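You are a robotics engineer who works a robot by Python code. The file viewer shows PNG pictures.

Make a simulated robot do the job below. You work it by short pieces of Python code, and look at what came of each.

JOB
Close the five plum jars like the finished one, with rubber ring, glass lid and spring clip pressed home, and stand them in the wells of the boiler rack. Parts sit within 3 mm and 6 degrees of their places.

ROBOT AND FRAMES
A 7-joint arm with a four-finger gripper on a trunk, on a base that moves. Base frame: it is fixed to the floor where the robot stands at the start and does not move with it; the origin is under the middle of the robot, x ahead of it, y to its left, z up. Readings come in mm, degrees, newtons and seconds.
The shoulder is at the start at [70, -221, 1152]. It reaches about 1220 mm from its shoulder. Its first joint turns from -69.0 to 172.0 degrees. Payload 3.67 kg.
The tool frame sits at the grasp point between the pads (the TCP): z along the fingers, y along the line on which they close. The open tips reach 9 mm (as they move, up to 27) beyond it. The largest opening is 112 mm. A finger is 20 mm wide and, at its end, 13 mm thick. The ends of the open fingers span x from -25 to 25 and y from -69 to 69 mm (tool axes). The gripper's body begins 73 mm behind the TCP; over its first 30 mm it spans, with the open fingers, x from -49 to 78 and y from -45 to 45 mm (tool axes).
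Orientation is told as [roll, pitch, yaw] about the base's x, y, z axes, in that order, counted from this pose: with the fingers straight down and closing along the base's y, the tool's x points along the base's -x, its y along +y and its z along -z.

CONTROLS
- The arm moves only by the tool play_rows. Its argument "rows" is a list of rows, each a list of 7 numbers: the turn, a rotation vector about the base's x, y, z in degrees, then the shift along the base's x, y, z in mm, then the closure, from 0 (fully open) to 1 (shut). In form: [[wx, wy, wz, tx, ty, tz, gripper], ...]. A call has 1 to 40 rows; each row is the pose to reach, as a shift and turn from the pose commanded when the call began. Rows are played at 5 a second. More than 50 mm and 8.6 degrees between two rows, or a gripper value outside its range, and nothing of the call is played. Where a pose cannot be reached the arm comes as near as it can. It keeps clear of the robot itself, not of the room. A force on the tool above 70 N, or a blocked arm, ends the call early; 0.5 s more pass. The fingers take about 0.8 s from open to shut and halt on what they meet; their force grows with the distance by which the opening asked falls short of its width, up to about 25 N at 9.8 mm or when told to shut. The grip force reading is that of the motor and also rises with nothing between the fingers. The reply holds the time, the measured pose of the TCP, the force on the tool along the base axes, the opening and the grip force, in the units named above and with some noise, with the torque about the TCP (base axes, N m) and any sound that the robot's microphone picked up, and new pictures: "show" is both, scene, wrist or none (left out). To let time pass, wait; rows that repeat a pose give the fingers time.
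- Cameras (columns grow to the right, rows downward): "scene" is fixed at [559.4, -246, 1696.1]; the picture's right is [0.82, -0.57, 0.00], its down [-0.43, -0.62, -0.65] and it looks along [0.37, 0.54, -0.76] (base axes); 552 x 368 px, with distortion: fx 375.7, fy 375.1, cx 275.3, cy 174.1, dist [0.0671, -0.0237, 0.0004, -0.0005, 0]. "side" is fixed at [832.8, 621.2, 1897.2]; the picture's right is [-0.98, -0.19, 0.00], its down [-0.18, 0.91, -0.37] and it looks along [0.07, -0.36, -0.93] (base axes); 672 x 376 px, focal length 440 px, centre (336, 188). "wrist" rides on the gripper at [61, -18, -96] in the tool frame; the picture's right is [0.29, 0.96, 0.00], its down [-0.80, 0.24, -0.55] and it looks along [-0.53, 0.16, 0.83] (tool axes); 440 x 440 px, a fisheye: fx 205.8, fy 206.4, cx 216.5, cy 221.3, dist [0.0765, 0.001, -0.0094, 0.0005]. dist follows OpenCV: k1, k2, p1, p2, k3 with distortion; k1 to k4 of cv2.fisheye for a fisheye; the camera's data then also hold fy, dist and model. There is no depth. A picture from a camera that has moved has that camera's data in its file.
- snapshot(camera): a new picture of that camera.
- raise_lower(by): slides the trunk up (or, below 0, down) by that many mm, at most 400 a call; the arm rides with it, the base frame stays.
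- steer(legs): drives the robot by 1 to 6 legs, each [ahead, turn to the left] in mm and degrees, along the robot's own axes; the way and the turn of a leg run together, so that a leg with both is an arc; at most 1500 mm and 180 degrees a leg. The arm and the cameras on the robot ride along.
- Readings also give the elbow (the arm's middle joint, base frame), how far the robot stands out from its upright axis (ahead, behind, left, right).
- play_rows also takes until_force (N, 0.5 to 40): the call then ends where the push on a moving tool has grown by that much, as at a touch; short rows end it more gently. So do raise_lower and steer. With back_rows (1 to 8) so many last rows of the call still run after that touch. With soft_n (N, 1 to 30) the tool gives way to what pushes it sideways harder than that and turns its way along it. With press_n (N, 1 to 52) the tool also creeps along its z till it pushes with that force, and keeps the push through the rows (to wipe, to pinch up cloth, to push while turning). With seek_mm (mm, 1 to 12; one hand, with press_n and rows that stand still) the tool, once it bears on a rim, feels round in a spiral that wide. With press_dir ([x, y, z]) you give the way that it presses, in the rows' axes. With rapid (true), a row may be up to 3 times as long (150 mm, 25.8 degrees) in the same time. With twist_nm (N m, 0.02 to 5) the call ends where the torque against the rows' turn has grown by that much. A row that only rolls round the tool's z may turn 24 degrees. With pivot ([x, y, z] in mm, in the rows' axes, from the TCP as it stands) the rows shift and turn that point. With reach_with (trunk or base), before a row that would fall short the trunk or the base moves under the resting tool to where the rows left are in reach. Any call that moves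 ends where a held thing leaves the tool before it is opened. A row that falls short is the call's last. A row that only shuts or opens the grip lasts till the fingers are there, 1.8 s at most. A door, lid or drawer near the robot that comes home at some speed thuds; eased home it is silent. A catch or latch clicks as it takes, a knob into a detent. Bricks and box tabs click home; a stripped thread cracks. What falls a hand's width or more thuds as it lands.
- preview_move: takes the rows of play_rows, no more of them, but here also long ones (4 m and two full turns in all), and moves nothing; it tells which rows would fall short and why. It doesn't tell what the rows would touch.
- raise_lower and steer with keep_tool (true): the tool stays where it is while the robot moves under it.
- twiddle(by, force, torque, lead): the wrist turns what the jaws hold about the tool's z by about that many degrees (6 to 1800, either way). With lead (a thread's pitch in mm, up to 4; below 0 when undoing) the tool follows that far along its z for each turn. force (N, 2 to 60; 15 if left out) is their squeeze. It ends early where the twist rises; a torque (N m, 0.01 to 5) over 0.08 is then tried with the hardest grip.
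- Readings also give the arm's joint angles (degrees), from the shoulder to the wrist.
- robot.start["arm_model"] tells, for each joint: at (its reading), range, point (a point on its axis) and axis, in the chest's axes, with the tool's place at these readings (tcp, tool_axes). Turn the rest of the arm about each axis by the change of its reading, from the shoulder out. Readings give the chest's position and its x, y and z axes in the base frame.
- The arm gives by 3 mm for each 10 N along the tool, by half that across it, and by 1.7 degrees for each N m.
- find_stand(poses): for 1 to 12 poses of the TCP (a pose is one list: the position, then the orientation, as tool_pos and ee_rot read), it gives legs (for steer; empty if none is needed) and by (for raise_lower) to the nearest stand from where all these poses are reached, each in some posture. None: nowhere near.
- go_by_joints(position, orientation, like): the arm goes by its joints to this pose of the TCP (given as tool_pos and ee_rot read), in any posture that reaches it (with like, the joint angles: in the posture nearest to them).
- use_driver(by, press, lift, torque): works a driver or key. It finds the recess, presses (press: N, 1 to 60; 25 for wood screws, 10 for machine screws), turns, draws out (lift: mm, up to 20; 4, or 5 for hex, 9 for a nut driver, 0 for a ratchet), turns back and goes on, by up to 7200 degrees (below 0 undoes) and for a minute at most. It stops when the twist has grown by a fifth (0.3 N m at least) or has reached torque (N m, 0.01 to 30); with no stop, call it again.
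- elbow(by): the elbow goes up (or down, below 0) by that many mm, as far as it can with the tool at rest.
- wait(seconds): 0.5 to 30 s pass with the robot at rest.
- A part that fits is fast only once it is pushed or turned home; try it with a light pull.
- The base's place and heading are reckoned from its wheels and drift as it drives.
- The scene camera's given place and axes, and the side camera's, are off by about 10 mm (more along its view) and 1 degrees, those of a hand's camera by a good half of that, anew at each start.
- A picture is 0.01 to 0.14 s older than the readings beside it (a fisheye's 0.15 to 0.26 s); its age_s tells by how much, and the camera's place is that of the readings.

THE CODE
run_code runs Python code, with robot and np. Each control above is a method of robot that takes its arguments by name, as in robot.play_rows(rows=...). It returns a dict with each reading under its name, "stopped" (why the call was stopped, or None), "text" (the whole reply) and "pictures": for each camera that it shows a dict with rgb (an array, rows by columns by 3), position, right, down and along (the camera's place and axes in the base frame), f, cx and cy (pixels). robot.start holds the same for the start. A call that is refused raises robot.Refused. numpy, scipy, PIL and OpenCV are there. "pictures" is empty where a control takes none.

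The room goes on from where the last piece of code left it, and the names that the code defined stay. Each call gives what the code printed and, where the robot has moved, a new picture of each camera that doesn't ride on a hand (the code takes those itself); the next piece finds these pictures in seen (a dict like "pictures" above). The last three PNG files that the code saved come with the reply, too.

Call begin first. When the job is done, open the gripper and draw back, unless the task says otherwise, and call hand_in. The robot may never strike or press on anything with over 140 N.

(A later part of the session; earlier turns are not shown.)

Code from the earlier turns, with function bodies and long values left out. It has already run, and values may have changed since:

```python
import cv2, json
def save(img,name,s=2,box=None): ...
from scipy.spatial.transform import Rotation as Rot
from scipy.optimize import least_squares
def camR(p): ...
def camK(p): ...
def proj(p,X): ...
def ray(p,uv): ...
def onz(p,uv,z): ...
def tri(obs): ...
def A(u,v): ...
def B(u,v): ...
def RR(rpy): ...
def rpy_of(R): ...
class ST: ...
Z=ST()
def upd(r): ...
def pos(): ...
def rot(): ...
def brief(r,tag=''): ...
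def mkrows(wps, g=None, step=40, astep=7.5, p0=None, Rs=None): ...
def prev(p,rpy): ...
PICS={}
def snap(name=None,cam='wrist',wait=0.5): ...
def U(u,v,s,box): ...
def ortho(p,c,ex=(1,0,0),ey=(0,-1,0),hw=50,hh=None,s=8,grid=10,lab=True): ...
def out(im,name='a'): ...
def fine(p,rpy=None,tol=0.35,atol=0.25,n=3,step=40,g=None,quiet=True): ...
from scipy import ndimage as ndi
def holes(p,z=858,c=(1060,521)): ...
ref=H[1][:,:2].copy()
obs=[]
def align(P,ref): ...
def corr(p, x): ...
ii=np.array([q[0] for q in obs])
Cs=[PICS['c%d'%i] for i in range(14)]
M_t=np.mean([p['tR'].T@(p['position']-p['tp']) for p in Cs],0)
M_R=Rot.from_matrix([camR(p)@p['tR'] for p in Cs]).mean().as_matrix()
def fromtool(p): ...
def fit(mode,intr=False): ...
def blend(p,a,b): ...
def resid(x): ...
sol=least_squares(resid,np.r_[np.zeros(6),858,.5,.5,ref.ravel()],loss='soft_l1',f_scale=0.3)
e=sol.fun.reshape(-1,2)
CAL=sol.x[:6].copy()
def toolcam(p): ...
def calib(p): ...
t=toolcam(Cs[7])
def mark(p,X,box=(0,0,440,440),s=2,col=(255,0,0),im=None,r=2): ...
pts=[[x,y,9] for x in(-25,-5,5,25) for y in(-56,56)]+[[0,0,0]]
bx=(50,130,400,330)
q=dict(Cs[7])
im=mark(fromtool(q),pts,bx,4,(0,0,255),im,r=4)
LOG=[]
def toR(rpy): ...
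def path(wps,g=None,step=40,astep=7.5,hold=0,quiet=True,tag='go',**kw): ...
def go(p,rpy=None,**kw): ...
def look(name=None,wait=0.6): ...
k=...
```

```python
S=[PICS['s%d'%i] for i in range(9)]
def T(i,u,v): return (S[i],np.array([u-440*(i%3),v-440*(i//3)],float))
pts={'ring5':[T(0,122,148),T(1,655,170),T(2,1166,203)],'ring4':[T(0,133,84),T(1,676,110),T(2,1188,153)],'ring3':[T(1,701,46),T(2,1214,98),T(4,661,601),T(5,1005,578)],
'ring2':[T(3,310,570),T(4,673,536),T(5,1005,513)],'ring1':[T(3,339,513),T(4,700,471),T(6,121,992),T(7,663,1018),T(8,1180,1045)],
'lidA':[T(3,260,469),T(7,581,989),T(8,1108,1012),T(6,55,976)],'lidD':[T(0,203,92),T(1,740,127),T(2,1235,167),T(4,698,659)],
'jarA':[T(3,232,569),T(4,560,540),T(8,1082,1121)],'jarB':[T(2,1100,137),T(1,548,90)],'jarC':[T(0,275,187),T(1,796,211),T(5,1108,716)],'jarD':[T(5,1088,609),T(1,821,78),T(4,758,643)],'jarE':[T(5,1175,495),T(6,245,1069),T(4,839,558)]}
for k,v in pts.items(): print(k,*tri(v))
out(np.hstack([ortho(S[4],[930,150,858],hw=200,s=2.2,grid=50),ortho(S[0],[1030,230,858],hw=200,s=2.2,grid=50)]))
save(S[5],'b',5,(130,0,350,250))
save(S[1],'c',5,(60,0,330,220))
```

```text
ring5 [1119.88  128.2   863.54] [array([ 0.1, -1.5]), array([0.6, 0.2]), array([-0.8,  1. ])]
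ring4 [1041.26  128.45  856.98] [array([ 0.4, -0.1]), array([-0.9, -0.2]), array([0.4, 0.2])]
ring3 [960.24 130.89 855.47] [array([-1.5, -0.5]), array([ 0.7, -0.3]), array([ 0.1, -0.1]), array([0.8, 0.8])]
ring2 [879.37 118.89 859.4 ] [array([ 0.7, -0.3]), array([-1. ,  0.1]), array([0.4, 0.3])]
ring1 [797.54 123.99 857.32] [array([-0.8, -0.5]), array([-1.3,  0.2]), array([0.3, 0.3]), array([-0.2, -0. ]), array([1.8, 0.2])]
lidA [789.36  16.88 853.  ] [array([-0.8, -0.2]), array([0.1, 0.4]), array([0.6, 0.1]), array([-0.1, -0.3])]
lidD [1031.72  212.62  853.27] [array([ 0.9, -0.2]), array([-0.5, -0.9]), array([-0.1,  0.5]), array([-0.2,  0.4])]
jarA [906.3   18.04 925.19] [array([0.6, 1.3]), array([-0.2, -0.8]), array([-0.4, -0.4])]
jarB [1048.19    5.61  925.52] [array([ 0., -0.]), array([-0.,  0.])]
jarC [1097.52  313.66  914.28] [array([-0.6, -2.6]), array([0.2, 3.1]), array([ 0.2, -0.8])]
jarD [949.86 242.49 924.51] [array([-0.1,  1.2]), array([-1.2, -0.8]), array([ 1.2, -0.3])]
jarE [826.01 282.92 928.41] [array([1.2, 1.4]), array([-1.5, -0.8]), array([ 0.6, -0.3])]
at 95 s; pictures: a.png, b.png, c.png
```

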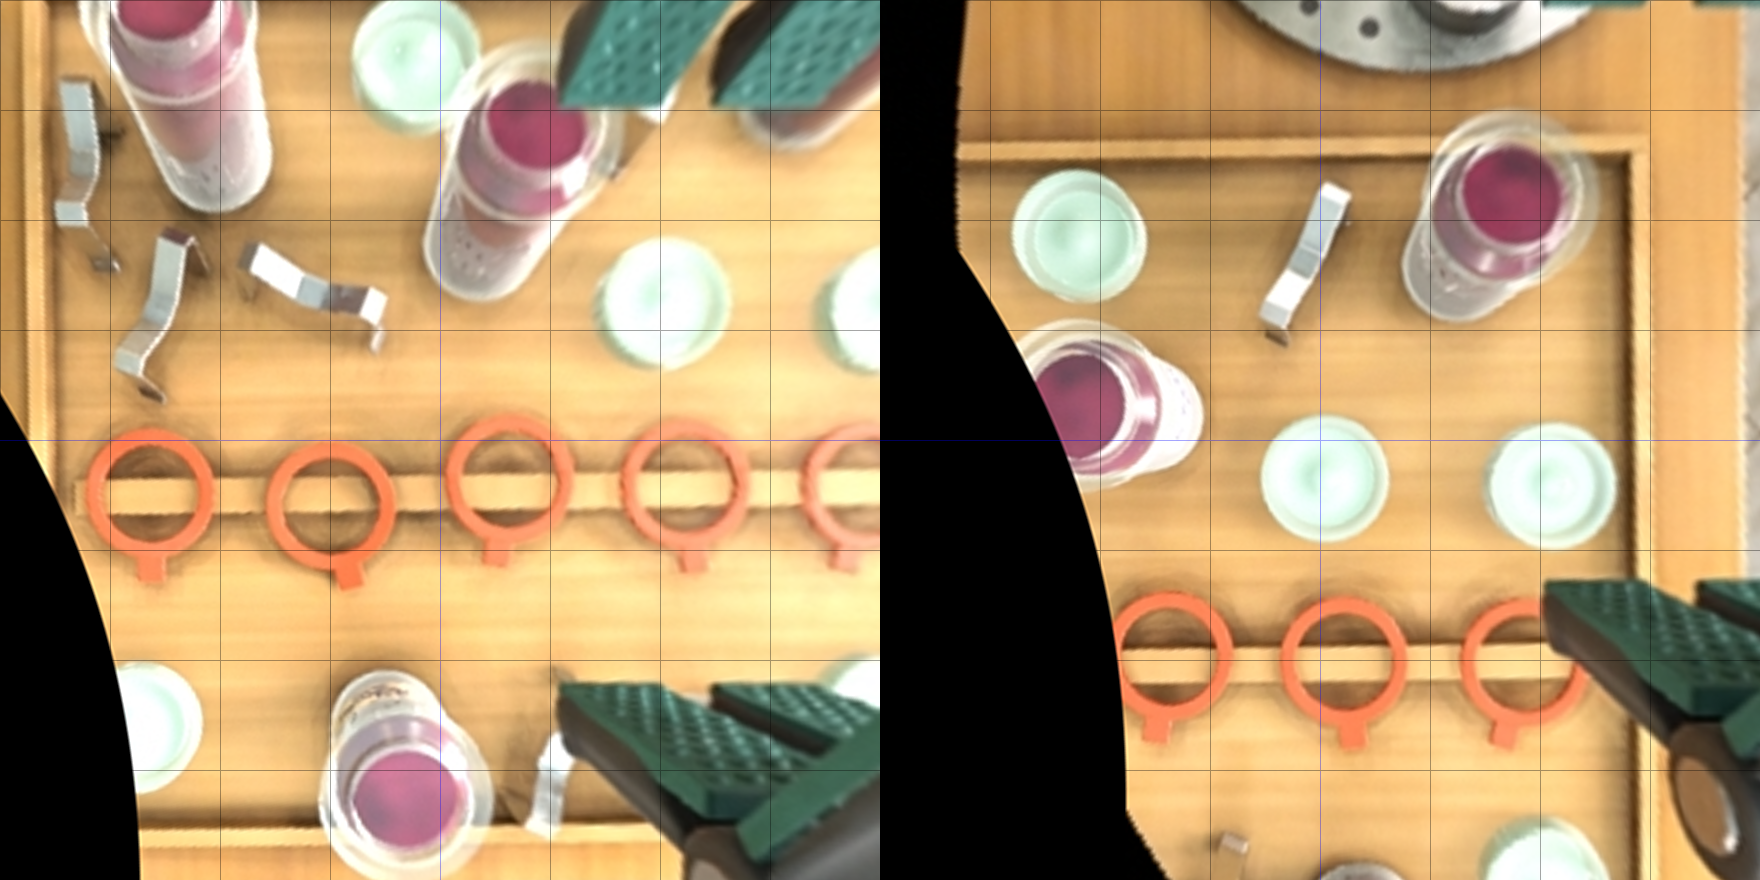

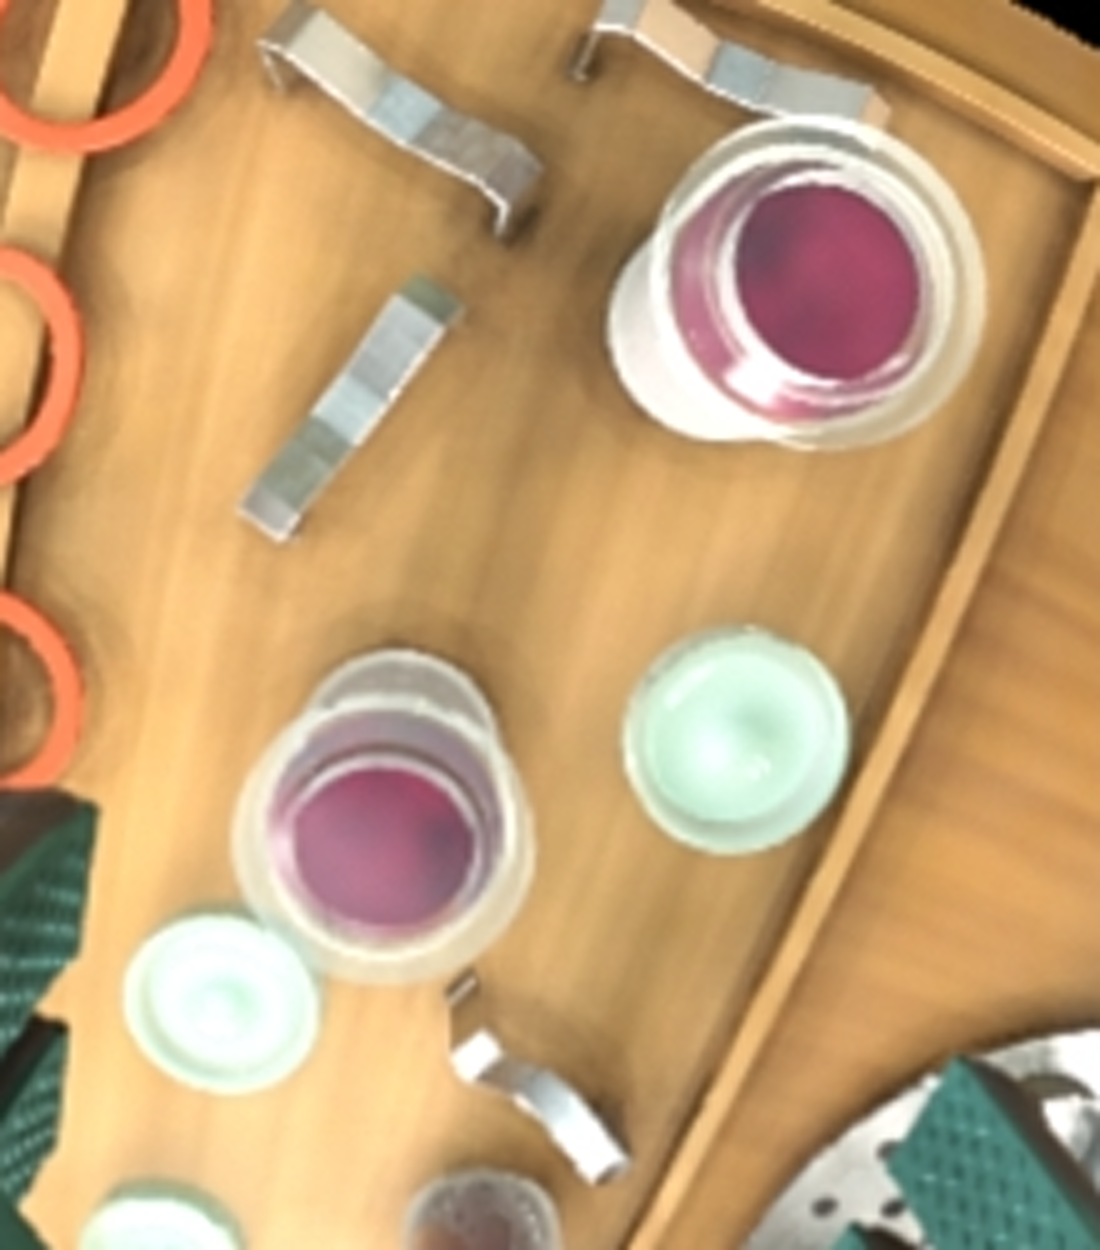

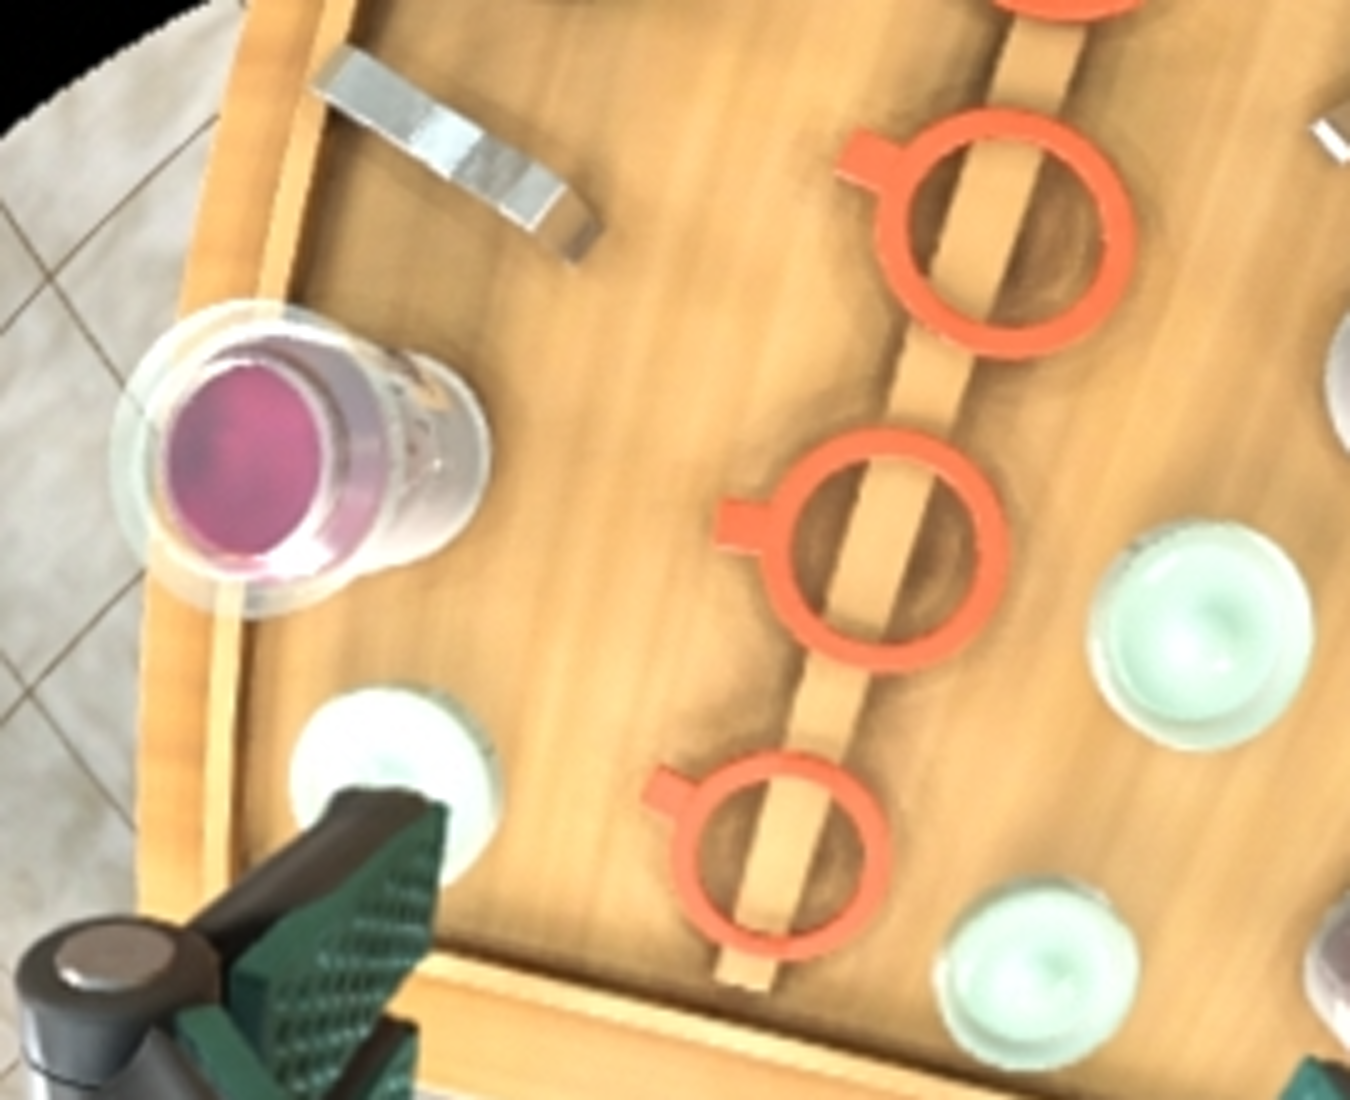

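```python
def field(p,kind):
    im=p['rgb'].astype(np.float32); R_,G_,B_=im[...,0],im[...,1],im[...,2]
    if kind=='red': return (R_-G_)/(R_+G_+10)
    if kind=='mint': return (B_-R_)/(R_+B_+10)
    if kind=='lum': return im.mean(2)/255
    if kind=='green': return G_/255
def samp(F,uv): return ndi.map_coordinates(F,[uv[:,1],uv[:,0]],order=1,mode='nearest')
def gripmask(p):
    im=p['rgb'].astype(float); R_,G_,B_=im[...,0],im[...,1],im[...,2]
    m=((G_>R_*1.25)&(G_<190))|(im.max(2)<60); m=ndi.binary_opening(m,iterations=1)
    yy,xx=np.mgrid[:440,:440]; m|=(yy>300)|(np.hypot(xx-216,yy-221)>250)|(xx<2)|(yy<2)|(xx>437)
    return ndi.binary_dilation(m,iterations=3)
def basis(a,b):
    R=Rot.from_rotvec([a,b,0],degrees=True).as_matrix(); return R[:,0],R[:,1],R[:,2]
def edges(p,F,c,r,sign,tilt=(0,0),w=3,n=72,thr=0.03,mask=None):
    ex,ey,_=basis(*tilt); o=[]; rs=np.arange(r-w,r+w+.01,.2)
    for ph in np.linspace(0,2*np.pi,n,endpoint=False):
        d=np.cos(ph)*ex+np.sin(ph)*ey; uv=proj(p,c+rs[:,None]*d)
        if uv.min()<1 or uv.max()>438: continue
        if mask is not None and mask[np.round(uv[:,1]).astype(int),np.round(uv[:,0]).astype(int)].any(): continue
        g=ndi.gaussian_filter1d(samp(F,uv),2.5,order=1,mode='nearest')*sign/.2; k=g.argmax()
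        if 1<k<len(rs)-2 and g[k]>thr:
            dk=.5*(g[k-1]-g[k+1])/(g[k-1]-2*g[k]+g[k+1]); o.append(proj(p,c+(rs[k]+.2*dk)*d)[0])
    return np.array(o).reshape(-1,2)
def radial(p,uv,c,tilt=(0,0)):
    n=basis(*tilt)[2]; d=ray(p,uv); o=np.array(p['position']); X=o+d*(((c-o)@n)/(d@n))[:,None]
    return np.linalg.norm(X-c,axis=1)
def fitcirc(views,c,rs,signs,kind,tilt=(0,0),freetilt=False,freez=True,freer=True,ws=(4,2.5,2),thr=0.02,minn=20,maxang=50,verbose=False):
    c=np.array(c,float); rs=np.array(rs,float); tilt=np.array(tilt,float)
    vs=[]
    for p in views:
        d=c-p['position']
        if np.degrees(np.arctan2(np.hypot(d[0],d[1]),-d[2]))<maxang:
            if 'mask' not in p: p['mask']=gripmask(p)
            vs.append((p,field(p,kind)))
    for w in ws:
        E=[]
        for iv,(p,F) in enumerate(vs):
            for k in range(len(rs)):
                e=edges(p,F,c,rs[k],signs[k],tilt,w,thr=thr,mask=p['mask'])
                if len(e)>=minn: E.append((p,k,e))
        if not E: return None
        x0=np.r_[c,tilt,rs]; fr=np.array([1,1,freez,freetilt,freetilt]+[freer]*len(rs),bool)
        def f(y):
            x=x0.copy();x[fr]=y
            return np.concatenate([radial(p,e,x[:3],x[3:5])-x[5+k] for p,k,e in E])
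        s=least_squares(f,x0[fr],loss='cauchy',f_scale=0.5); x=x0.copy(); x[fr]=s.x; c,tilt,rs=x[:3],x[3:5],x[5:]
    return dict(c=c,tilt=tilt,r=rs,nv=len({id(e[0]) for e in E}),n=len(s.fun),res=round(float(np.median(np.abs(s.fun))),2),E=E)
def pr(k,f): print(k,None if f is None else {a:b for a,b in f.items() if a!='E'})
RING={};LID={};JAR={}
for k,c in {1:(797.5,124,857),2:(879.4,119,857),3:(960,131,857),4:(1041,128.5,857),5:(1122,128,857)}.items():
    RING[k]=fitcirc(S,c,[22,28.5],[1,-1],'red',freetilt=True); pr(k,RING[k])
for k,c in {'A':(789,17,855),'B':(1133,22,855),'C':(1134,209,855),'D':(1032,212.5,855),'E':(919,323,855)}.items():
    LID[k]=fitcirc(S,c,[29],[-1],'mint',ws=(5,3,2)); pr(k,LID[k])
for k,c in {'A':(906,18,925),'B':(1048,5.6,925),'C':(1093,311,925),'D':(950,242,925),'E':(826,283,925)}.items():
    JAR[k]=fitcirc(S,c,[16],[-1],'red',ws=(4,2.5,2)); pr(k,JAR[k])
```

```text
1 {'c': array([798.5 , 124.79, 859.81]), 'tilt': array([0.71, 0.86]), 'r': array([20.46, 29.89]), 'nv': 6, 'n': 771, 'res': 0.54}
2 {'c': array([879.98, 118.87, 859.95]), 'tilt': array([13.75, -0.06]), 'r': array([20.48, 29.99]), 'nv': 7, 'n': 886, 'res': 0.56}
3 {'c': array([961.02, 131.77, 859.25]), 'tilt': array([0.65, 0.39]), 'r': array([20.82, 29.95]), 'nv': 8, 'n': 985, 'res': 0.61}
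4 {'c': array([1040.87,  129.71,  858.82]), 'tilt': array([ 0.91, -0.46]), 'r': array([20.69, 29.84]), 'nv': 6, 'n': 709, 'res': 0.5}
5 {'c': array([1122.83,  129.06,  858.1 ]), 'tilt': array([ 0.52, -1.46]), 'r': array([20.76, 29.63]), 'nv': 5, 'n': 520, 'res': 0.48}
A {'c': array([790.43,  17.18, 857.97]), 'tilt': array([0., 0.]), 'r': array([29.8]), 'nv': 5, 'n': 298, 'res': 0.41}
B {'c': array([1134.1 ,   23.57,  856.57]), 'tilt': array([0., 0.]), 'r': array([29.95]), 'nv': 4, 'n': 236, 'res': 0.48}
C {'c': array([1135.2 ,  208.9 ,  858.36]), 'tilt': array([0., 0.]), 'r': array([30.45]), 'nv': 5, 'n': 312, 'res': 0.7}
D {'c': array([1031.96,  212.12,  858.64]), 'tilt': array([0., 0.]), 'r': array([29.74]), 'nv': 7, 'n': 432, 'res': 0.42}
E {'c': array([918.95, 322.99, 858.94]), 'tilt': array([0., 0.]), 'r': array([30.29]), 'nv': 5, 'n': 306, 'res': 0.67}
A {'c': array([906.1 ,  17.34, 925.13]), 'tilt': array([0., 0.]), 'r': array([16.62]), 'nv': 3, 'n': 186, 'res': 0.43}
B {'c': array([1049.38,    6.13,  924.64]), 'tilt': array([0., 0.]), 'r': array([16.83]), 'nv': 3, 'n': 183, 'res': 0.37}
C {'c': array([1095.85,  312.52,  923.38]), 'tilt': array([0., 0.]), 'r': array([16.02]), 'nv': 2, 'n': 115, 'res': 0.48}
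D {'c': array([949.25, 241.2 , 926.72]), 'tilt': array([0., 0.]), 'r': array([16.26]), 'nv': 4, 'n': 230, 'res': 0.47}
E {'c': array([826.29, 281.98, 929.53]), 'tilt': array([0., 0.]), 'r': array([15.79]), 'nv': 4, 'n': 241, 'res': 0.46}
at 95 s; pictures: none, as the robot has not moved
```

```python
path([([820,20,1050],[0,0,0]),([850,400,1060],[0,0,-60])])
go([826,335,975],[0,-45,-90],hold=1)
p=look('j1'); print(Z.r['elbow'],p['position'],p['e1'])
c=np.array([826.3,282,900.]); d=c-p['position']; d[2]=0; d/=np.linalg.norm(d)
out(ortho(p,c,(d[1],-d[0],0),(0,0,-1),70,65,7))
go([850,500,1000],[0,0,0],hold=1)
GP=[]
for g in (0.2,0.3,0.4,0.5,0.6,0.7,0.8,0.9,1.0):
    go(Z.cp,g=g,hold=2); p=look('g%d'%round(g*10)); GP.append((g,Z.r['opening'])); 
print(GP)
out(np.vstack([np.hstack([PICS['g%d'%(2+3*j+i)]['rgb'][100:340] for i in range(3)]) for j in range(3)]),'b')
```

```text
[661.8, 373.6, 1574.2] [ 795.95  456.9  1004.2 ] [ 0.1 -0.4  3.1]
[(0.2, 90.1), (0.3, 77.8), (0.4, 66.6), (0.5, 56.1), (0.6, 44.7), (0.7, 34.1), (0.8, 22.1), (0.9, 10.8), (1.0, 0.1)]
at 122 s; pictures: scene, side, a.png, b.png
```

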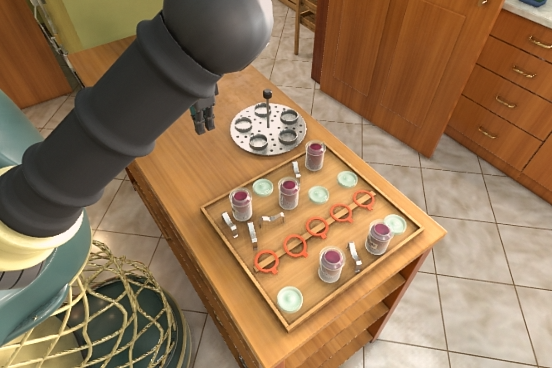

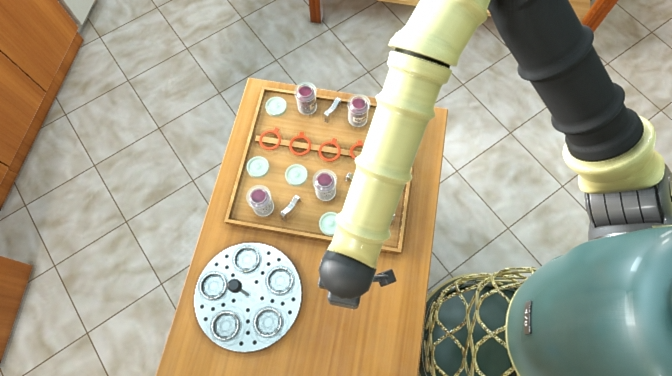

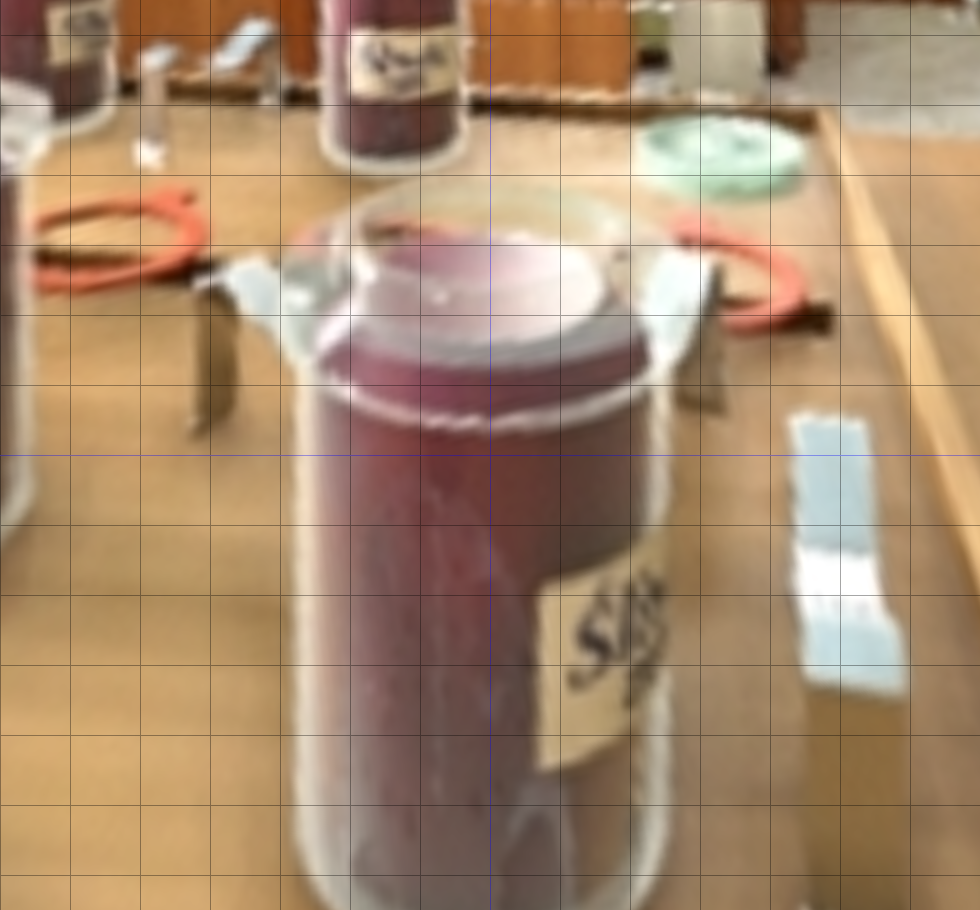

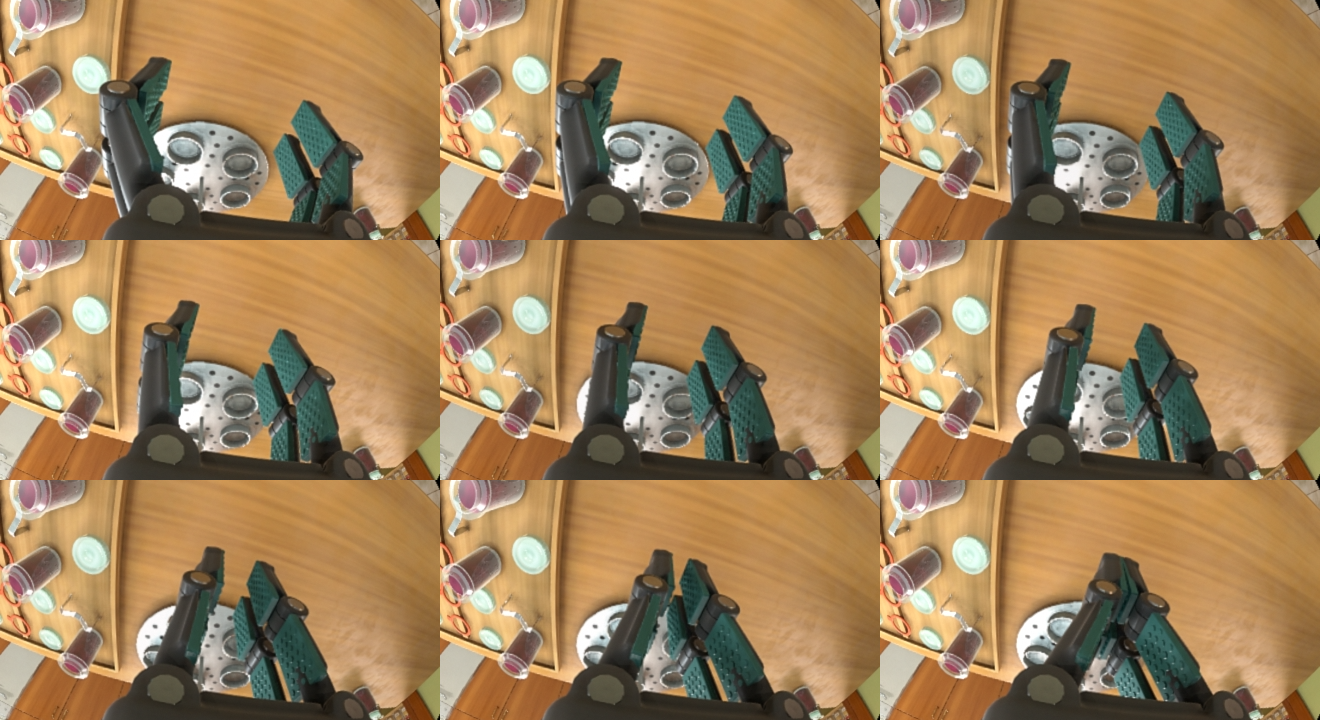

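```python
ims=[]
for g,op in GP:
    p=PICS['g%d'%round(g*10)]; t=toolcam(p)
    ims.append(ortho(t,[0,op/2,10],(-1,0,0),(0,0,1),35,30,6))
out(np.vstack([np.hstack(ims[3*j:3*j+3]) for j in range(3)]))
go([850,500,895],[0,0,0],g=0.48,hold=2); p=look(); print(p['e1'],p['e2'])
r=go([850,500,855],step=2,until_force=3)
p=look('t1'); brief(Z.r); print(p['e1'],p['e2'])
go([850,500,900],hold=2); p=look(); print(p['e1'],p['e2'])
```

```text
[ 1.3 -0.7  0.9] [ 0.87 -0.39  1.57]
go t 127.6 p [850.3, 500.0, 864.5] r [0.0, -0.1, 0.1] F [-0.2, 0.0, 1.1] T [0.0, 0.02, -0.02] open 58.0 gf 0.1 STOP:stopped in row 18: the force on the tool changed by as much as was asked; the commanded pose now lies on the row's line, as far along as the tool got {"joints allow a turn about the tool's z of": [140.0, -260.0], 'stopped in row 18': "the force on the tool changed by as much as was asked; the commanded pose now lies on the row's line, as far along as the tool got"}
 t 128.2 p [850.3, 500.0, 864.5] r [0.0, -0.1, 0.1] F [0.3, 0.5, 0.8] T [-0.01, 0.01, -0.03] open 58.0 gf 0.0  {'mean force': [0.08, 0.25, 0.86]}
[0. 0. 0.] [-0.78  1.5   1.48]
[-0.6  1.4 -0.5] [-0.61  1.31 -0.97]
at 130 s; pictures: scene, side, a.png
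```

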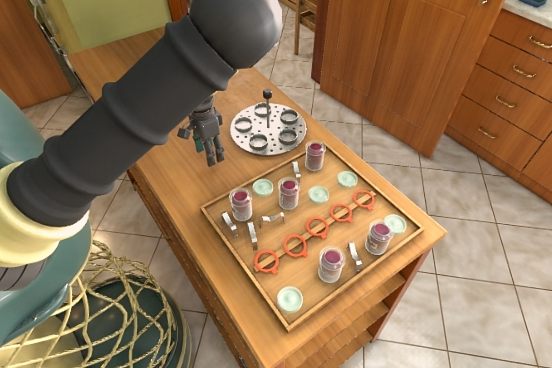

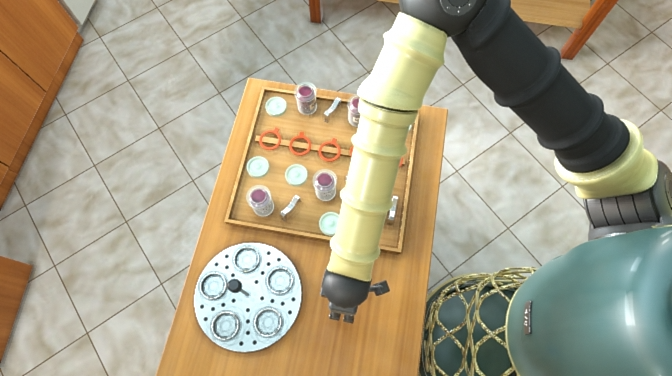

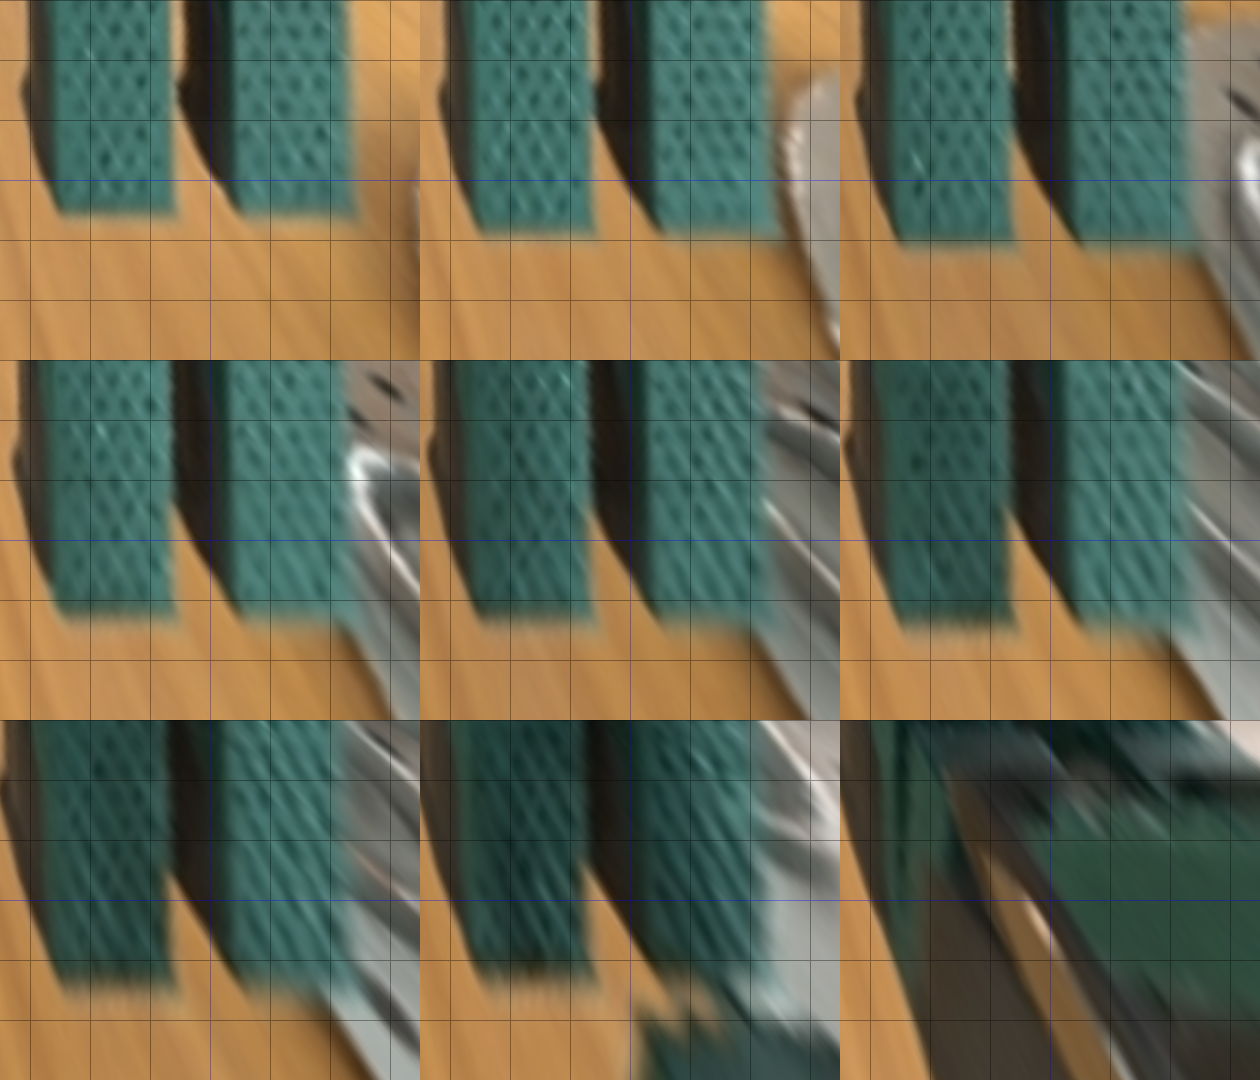

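```python
F=[calib(PICS[n]) for n in('f1','f2','f3')]
bx=(140,120)
print(tri([(F[1],U(440,520,6,bx)),(F[0],U(420,402,2,(0,0))),(F[2],U(425,545,5,(120,100)))]))
X=tri([(F[1],U(440,520,6,bx)),(F[0],U(420,402,2,(0,0))),(F[2],U(425,545,5,(120,100)))])[0]
p=F[2]; c=np.array([X[0],X[1],900.]); d=c-p['position']; d[2]=0; d/=np.linalg.norm(d)
out(np.hstack([ortho(p,c,(d[1],-d[0],0),(0,0,-1),50,75,7),ortho(F[1],[X[0],X[1],X[2]],hw=60,hh=75,s=7)]))
print(p['position'])
```

```text
(array([1126.51, 1010.17,  931.46]), [array([0.5, 0.4]), array([-0.2, -0.5]), array([-0.4,  0.1])])
[1071.64  814.06  974.27]
at 130 s; pictures: a.png
```

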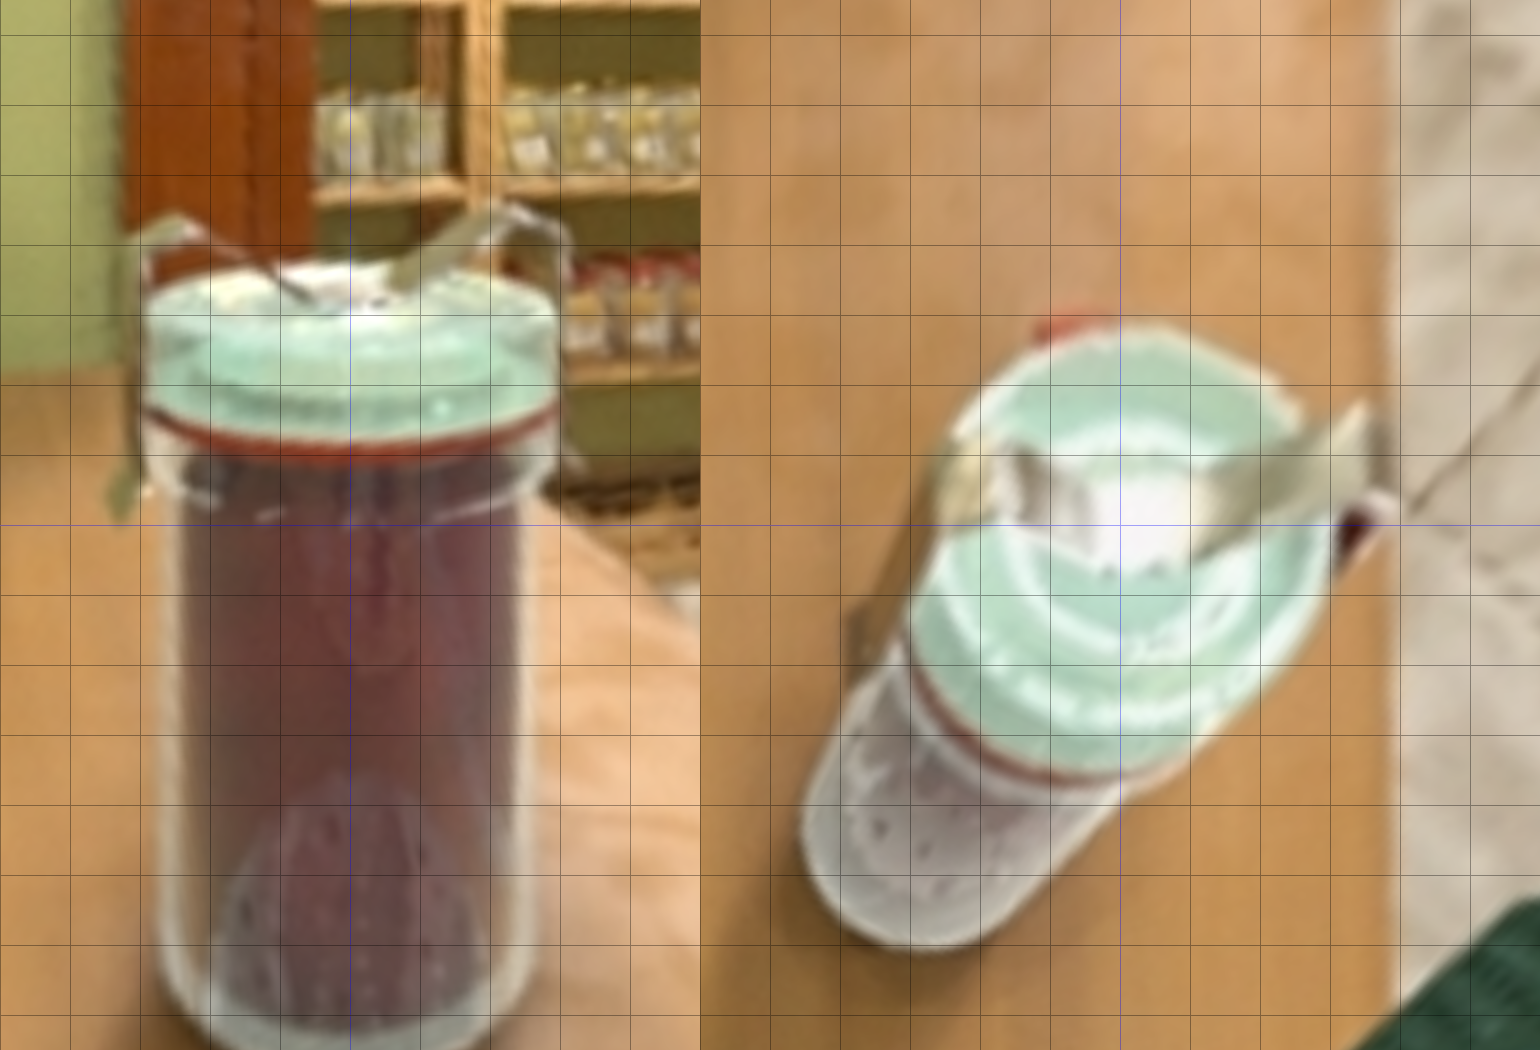

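```python
def G(op): return float(np.clip(1-op/112,0,1))
def rez(p,k=1.0):
    e=(p['e1']+p['e2'])/2; a=(p['a1']+p['a2'])/2
    Z.cp=Z.cp+k*e; Z.cR=Rot.from_rotvec(k*a,degrees=True).as_matrix()@Z.cR; return e,a
def settle(P,rpy=None,g=None,tol=0.9,n=3,name=None,step=40,v=True):
    R=toR(rpy); P=np.array(P,float); es=[]
    for i in range(n):
        r=go(P,R,g=g,step=step,hold=1)
        p=look(name)
        if r['stopped']: break
        e=(p['e1']+p['e2'])/2; a=(p['a1']+p['a2'])/2; es.append(np.round(e,1).tolist())
        if np.linalg.norm(e)<tol and np.linalg.norm(a)<0.45: rez(p,0.5); break
        rez(p,1.0 if np.linalg.norm(e)>2 else 0.8)
    p['est']=(p['tp']+p['cp']+p['e2'])/2
    if v: print('settle',P,es,np.round(a,1))
    return p
go([850,500,1030],g=G(68))
go([800,125,1030],[0,0,90])
p=settle([798.5,124.8,930],[0,0,90],name='r1a')
print(Z.r['joint angles'],Z.r['elbow'],Z.r['opening'])
f=fitcirc([p],RING[1]['c'],[21,29.5],[1,-1],'red',freez=False); pr(1,f)
save(p,'a',2); out(ortho(p,RING[1]['c'],hw=60,s=7),'b')
```

```text
settle [798.5 124.8 930. ] [[0.8, -2.0, 3.4], [0.2, 0.3, -1.2], [-0.4, 0.5, -1.1]] [-0.1 -0.1 -0. ]
[139.1, 77.4, 36.6, 136.4, -87.1, -79.7, -35.0] [494.8, -241.1, 1234.3] 68.1
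1 {'c': array([799.55, 124.17, 859.81]), 'tilt': array([0., 0.]), 'r': array([20.91, 29.73]), 'nv': 1, 'n': 140, 'res': 0.27}
at 139 s; pictures: scene, side, a.png, b.png
```

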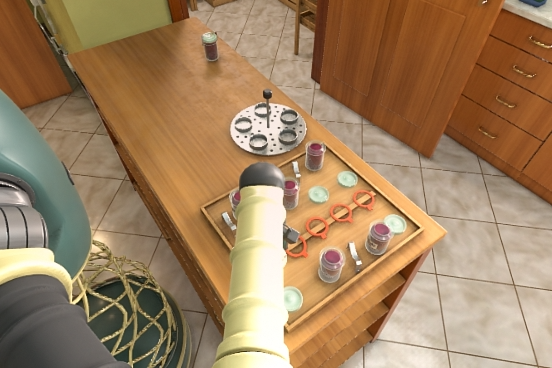

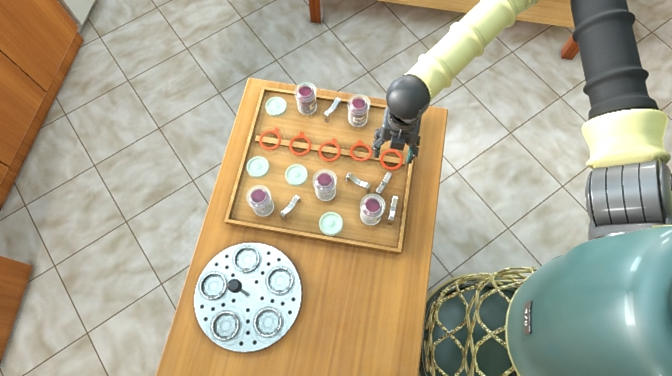

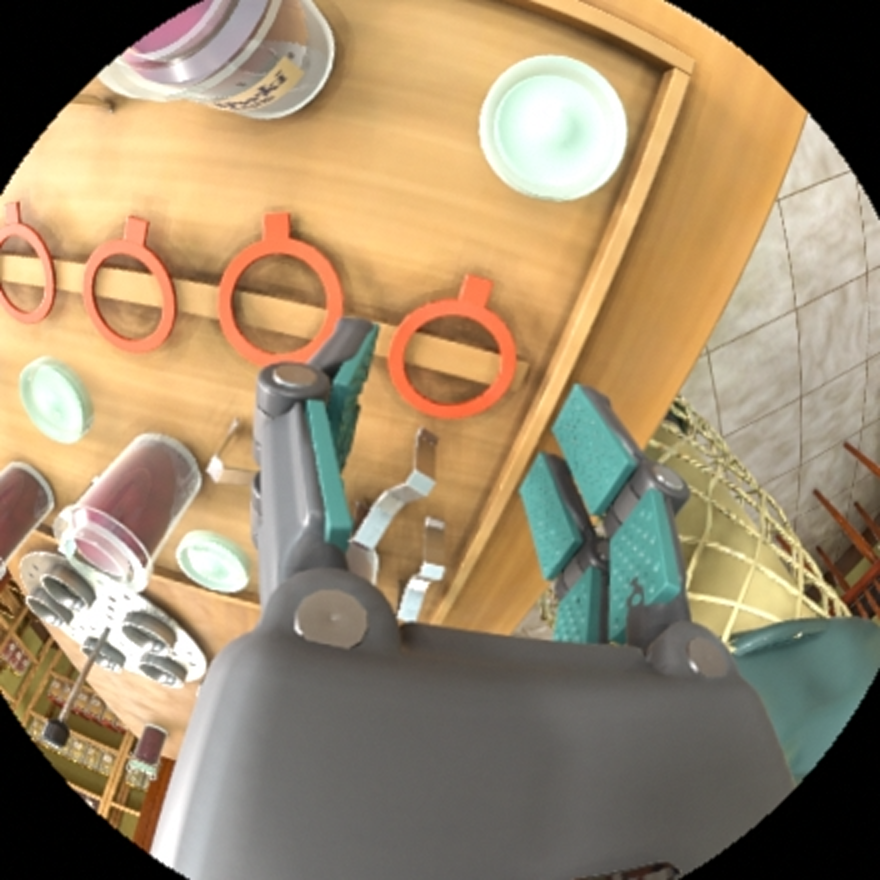

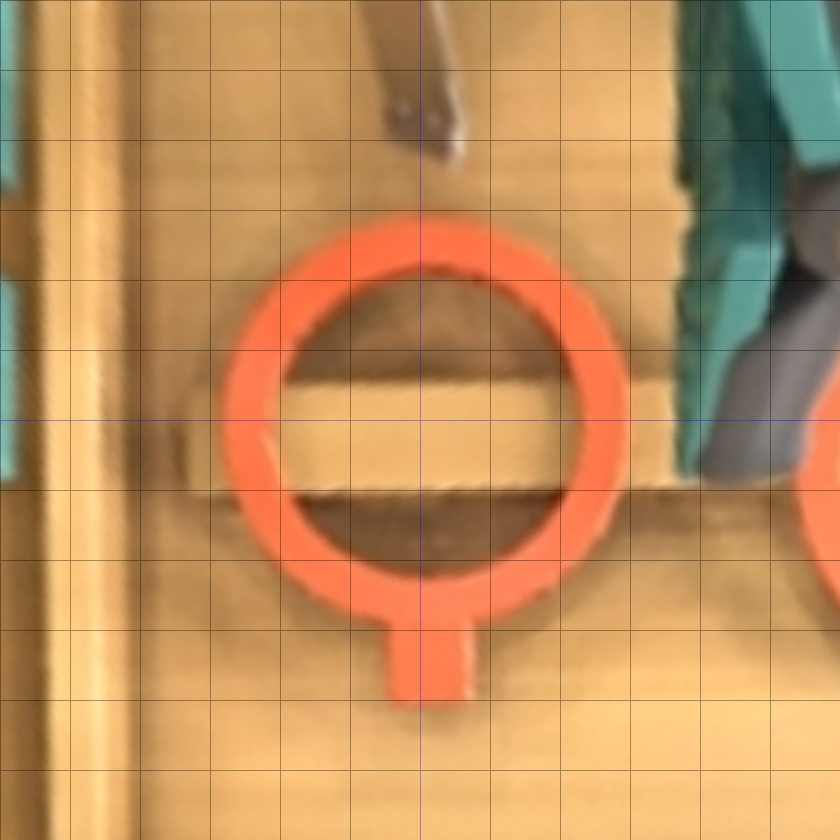

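```python
CAMT=toolcam(S[0])['position']
def over(c,yaw,z):
    o=RR([0,0,yaw])@CAMT; return np.array([c[0]-o[0],c[1]-o[1],z])
go([800,125,1010],g=0)
JV={k:[] for k in 'ABCDE'}
for k in 'EDCBA':
    c=JAR[k]['c']
    go(over(c,90,985),[0,0,90],hold=1); JV[k].append(look())
    go([c[0],c[1],985],[0,0,90],hold=1); JV[k].append(look())
go([906,17,1000],[0,0,0])
for k in 'ABCDE':
    c=JAR[k]['c']
    go(over(c,0,985),[0,0,0],hold=1); JV[k].append(look())
    go([c[0],c[1],985],[0,0,0],hold=1); JV[k].append(look())
print(Z.r['elbow'])
J2={}
for k in 'ABCDE':
    J2[k]=fitcirc(JV[k],JAR[k]['c'],[16.3],[-1],'red'); pr(k,J2[k])
    for p in JV[k]: 
        f=fitcirc([p],J2[k]['c'],[16.3],[-1],'red',freez=False); print('   ',f['c'],f['r'],f['res'])
out(np.vstack([np.hstack([ortho(JV[k][i],J2[k]['c'],hw=40,s=4) for k in 'ABCDE']) for i in range(4)]))
```

```text
[644.0, -124.7, 1383.7]
A {'c': array([906.8 ,  17.29, 928.07]), 'tilt': array([0., 0.]), 'r': array([16.67]), 'nv': 4, 'n': 288, 'res': 0.36}
    [906.34  17.58 928.07] [17.11] 0.08
    [906.82  16.85 928.07] [15.99] 0.36
    [907.05  17.59 928.07] [16.86] 0.06
    [906.48  16.74 928.07] [16.13] 0.48
B {'c': array([1049.87,    6.82,  929.1 ]), 'tilt': array([0., 0.]), 'r': array([16.68]), 'nv': 4, 'n': 288, 'res': 0.42}
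    [1050.1     7.06  929.1 ] [16.85] 0.04
    [1050.48    5.68  929.1 ] [15.82] 0.37
    [1049.3     6.37  929.1 ] [16.85] 0.06
    [1050.15    7.28  929.1 ] [16.57] 0.31
C {'c': array([1094.12,  311.36,  928.45]), 'tilt': array([0., 0.]), 'r': array([16.55]), 'nv': 4, 'n': 288, 'res': 0.37}
    [1094.27  310.83  928.45] [16.87] 0.06
    [1094.62  311.01  928.45] [16.] 0.35
    [1093.88  311.61  928.45] [16.79] 0.05
    [1094.07  311.71  928.45] [16.19] 0.33
D {'c': array([949.67, 241.07, 924.76]), 'tilt': array([0., 0.]), 'r': array([17.03]), 'nv': 4, 'n': 288, 'res': 0.35}
    [949.9  240.95 924.76] [17.28] 0.04
    [950.08 241.87 924.76] [16.17] 0.33
    [949.34 240.98 924.76] [17.18] 0.05
    [949.63 241.38 924.76] [16.6] 0.31
E {'c': array([825.68, 281.59, 928.69]), 'tilt': array([0., 0.]), 'r': array([16.59]), 'nv': 4, 'n': 288, 'res': 0.36}
    [825.82 281.21 928.69] [16.83] 0.05
    [826.31 280.87 928.69] [15.92] 0.29
    [825.32 282.08 928.69] [16.78] 0.07
    [826.02 281.89 928.69] [16.22] 0.33
at 183 s; pictures: scene, side, a.png
```

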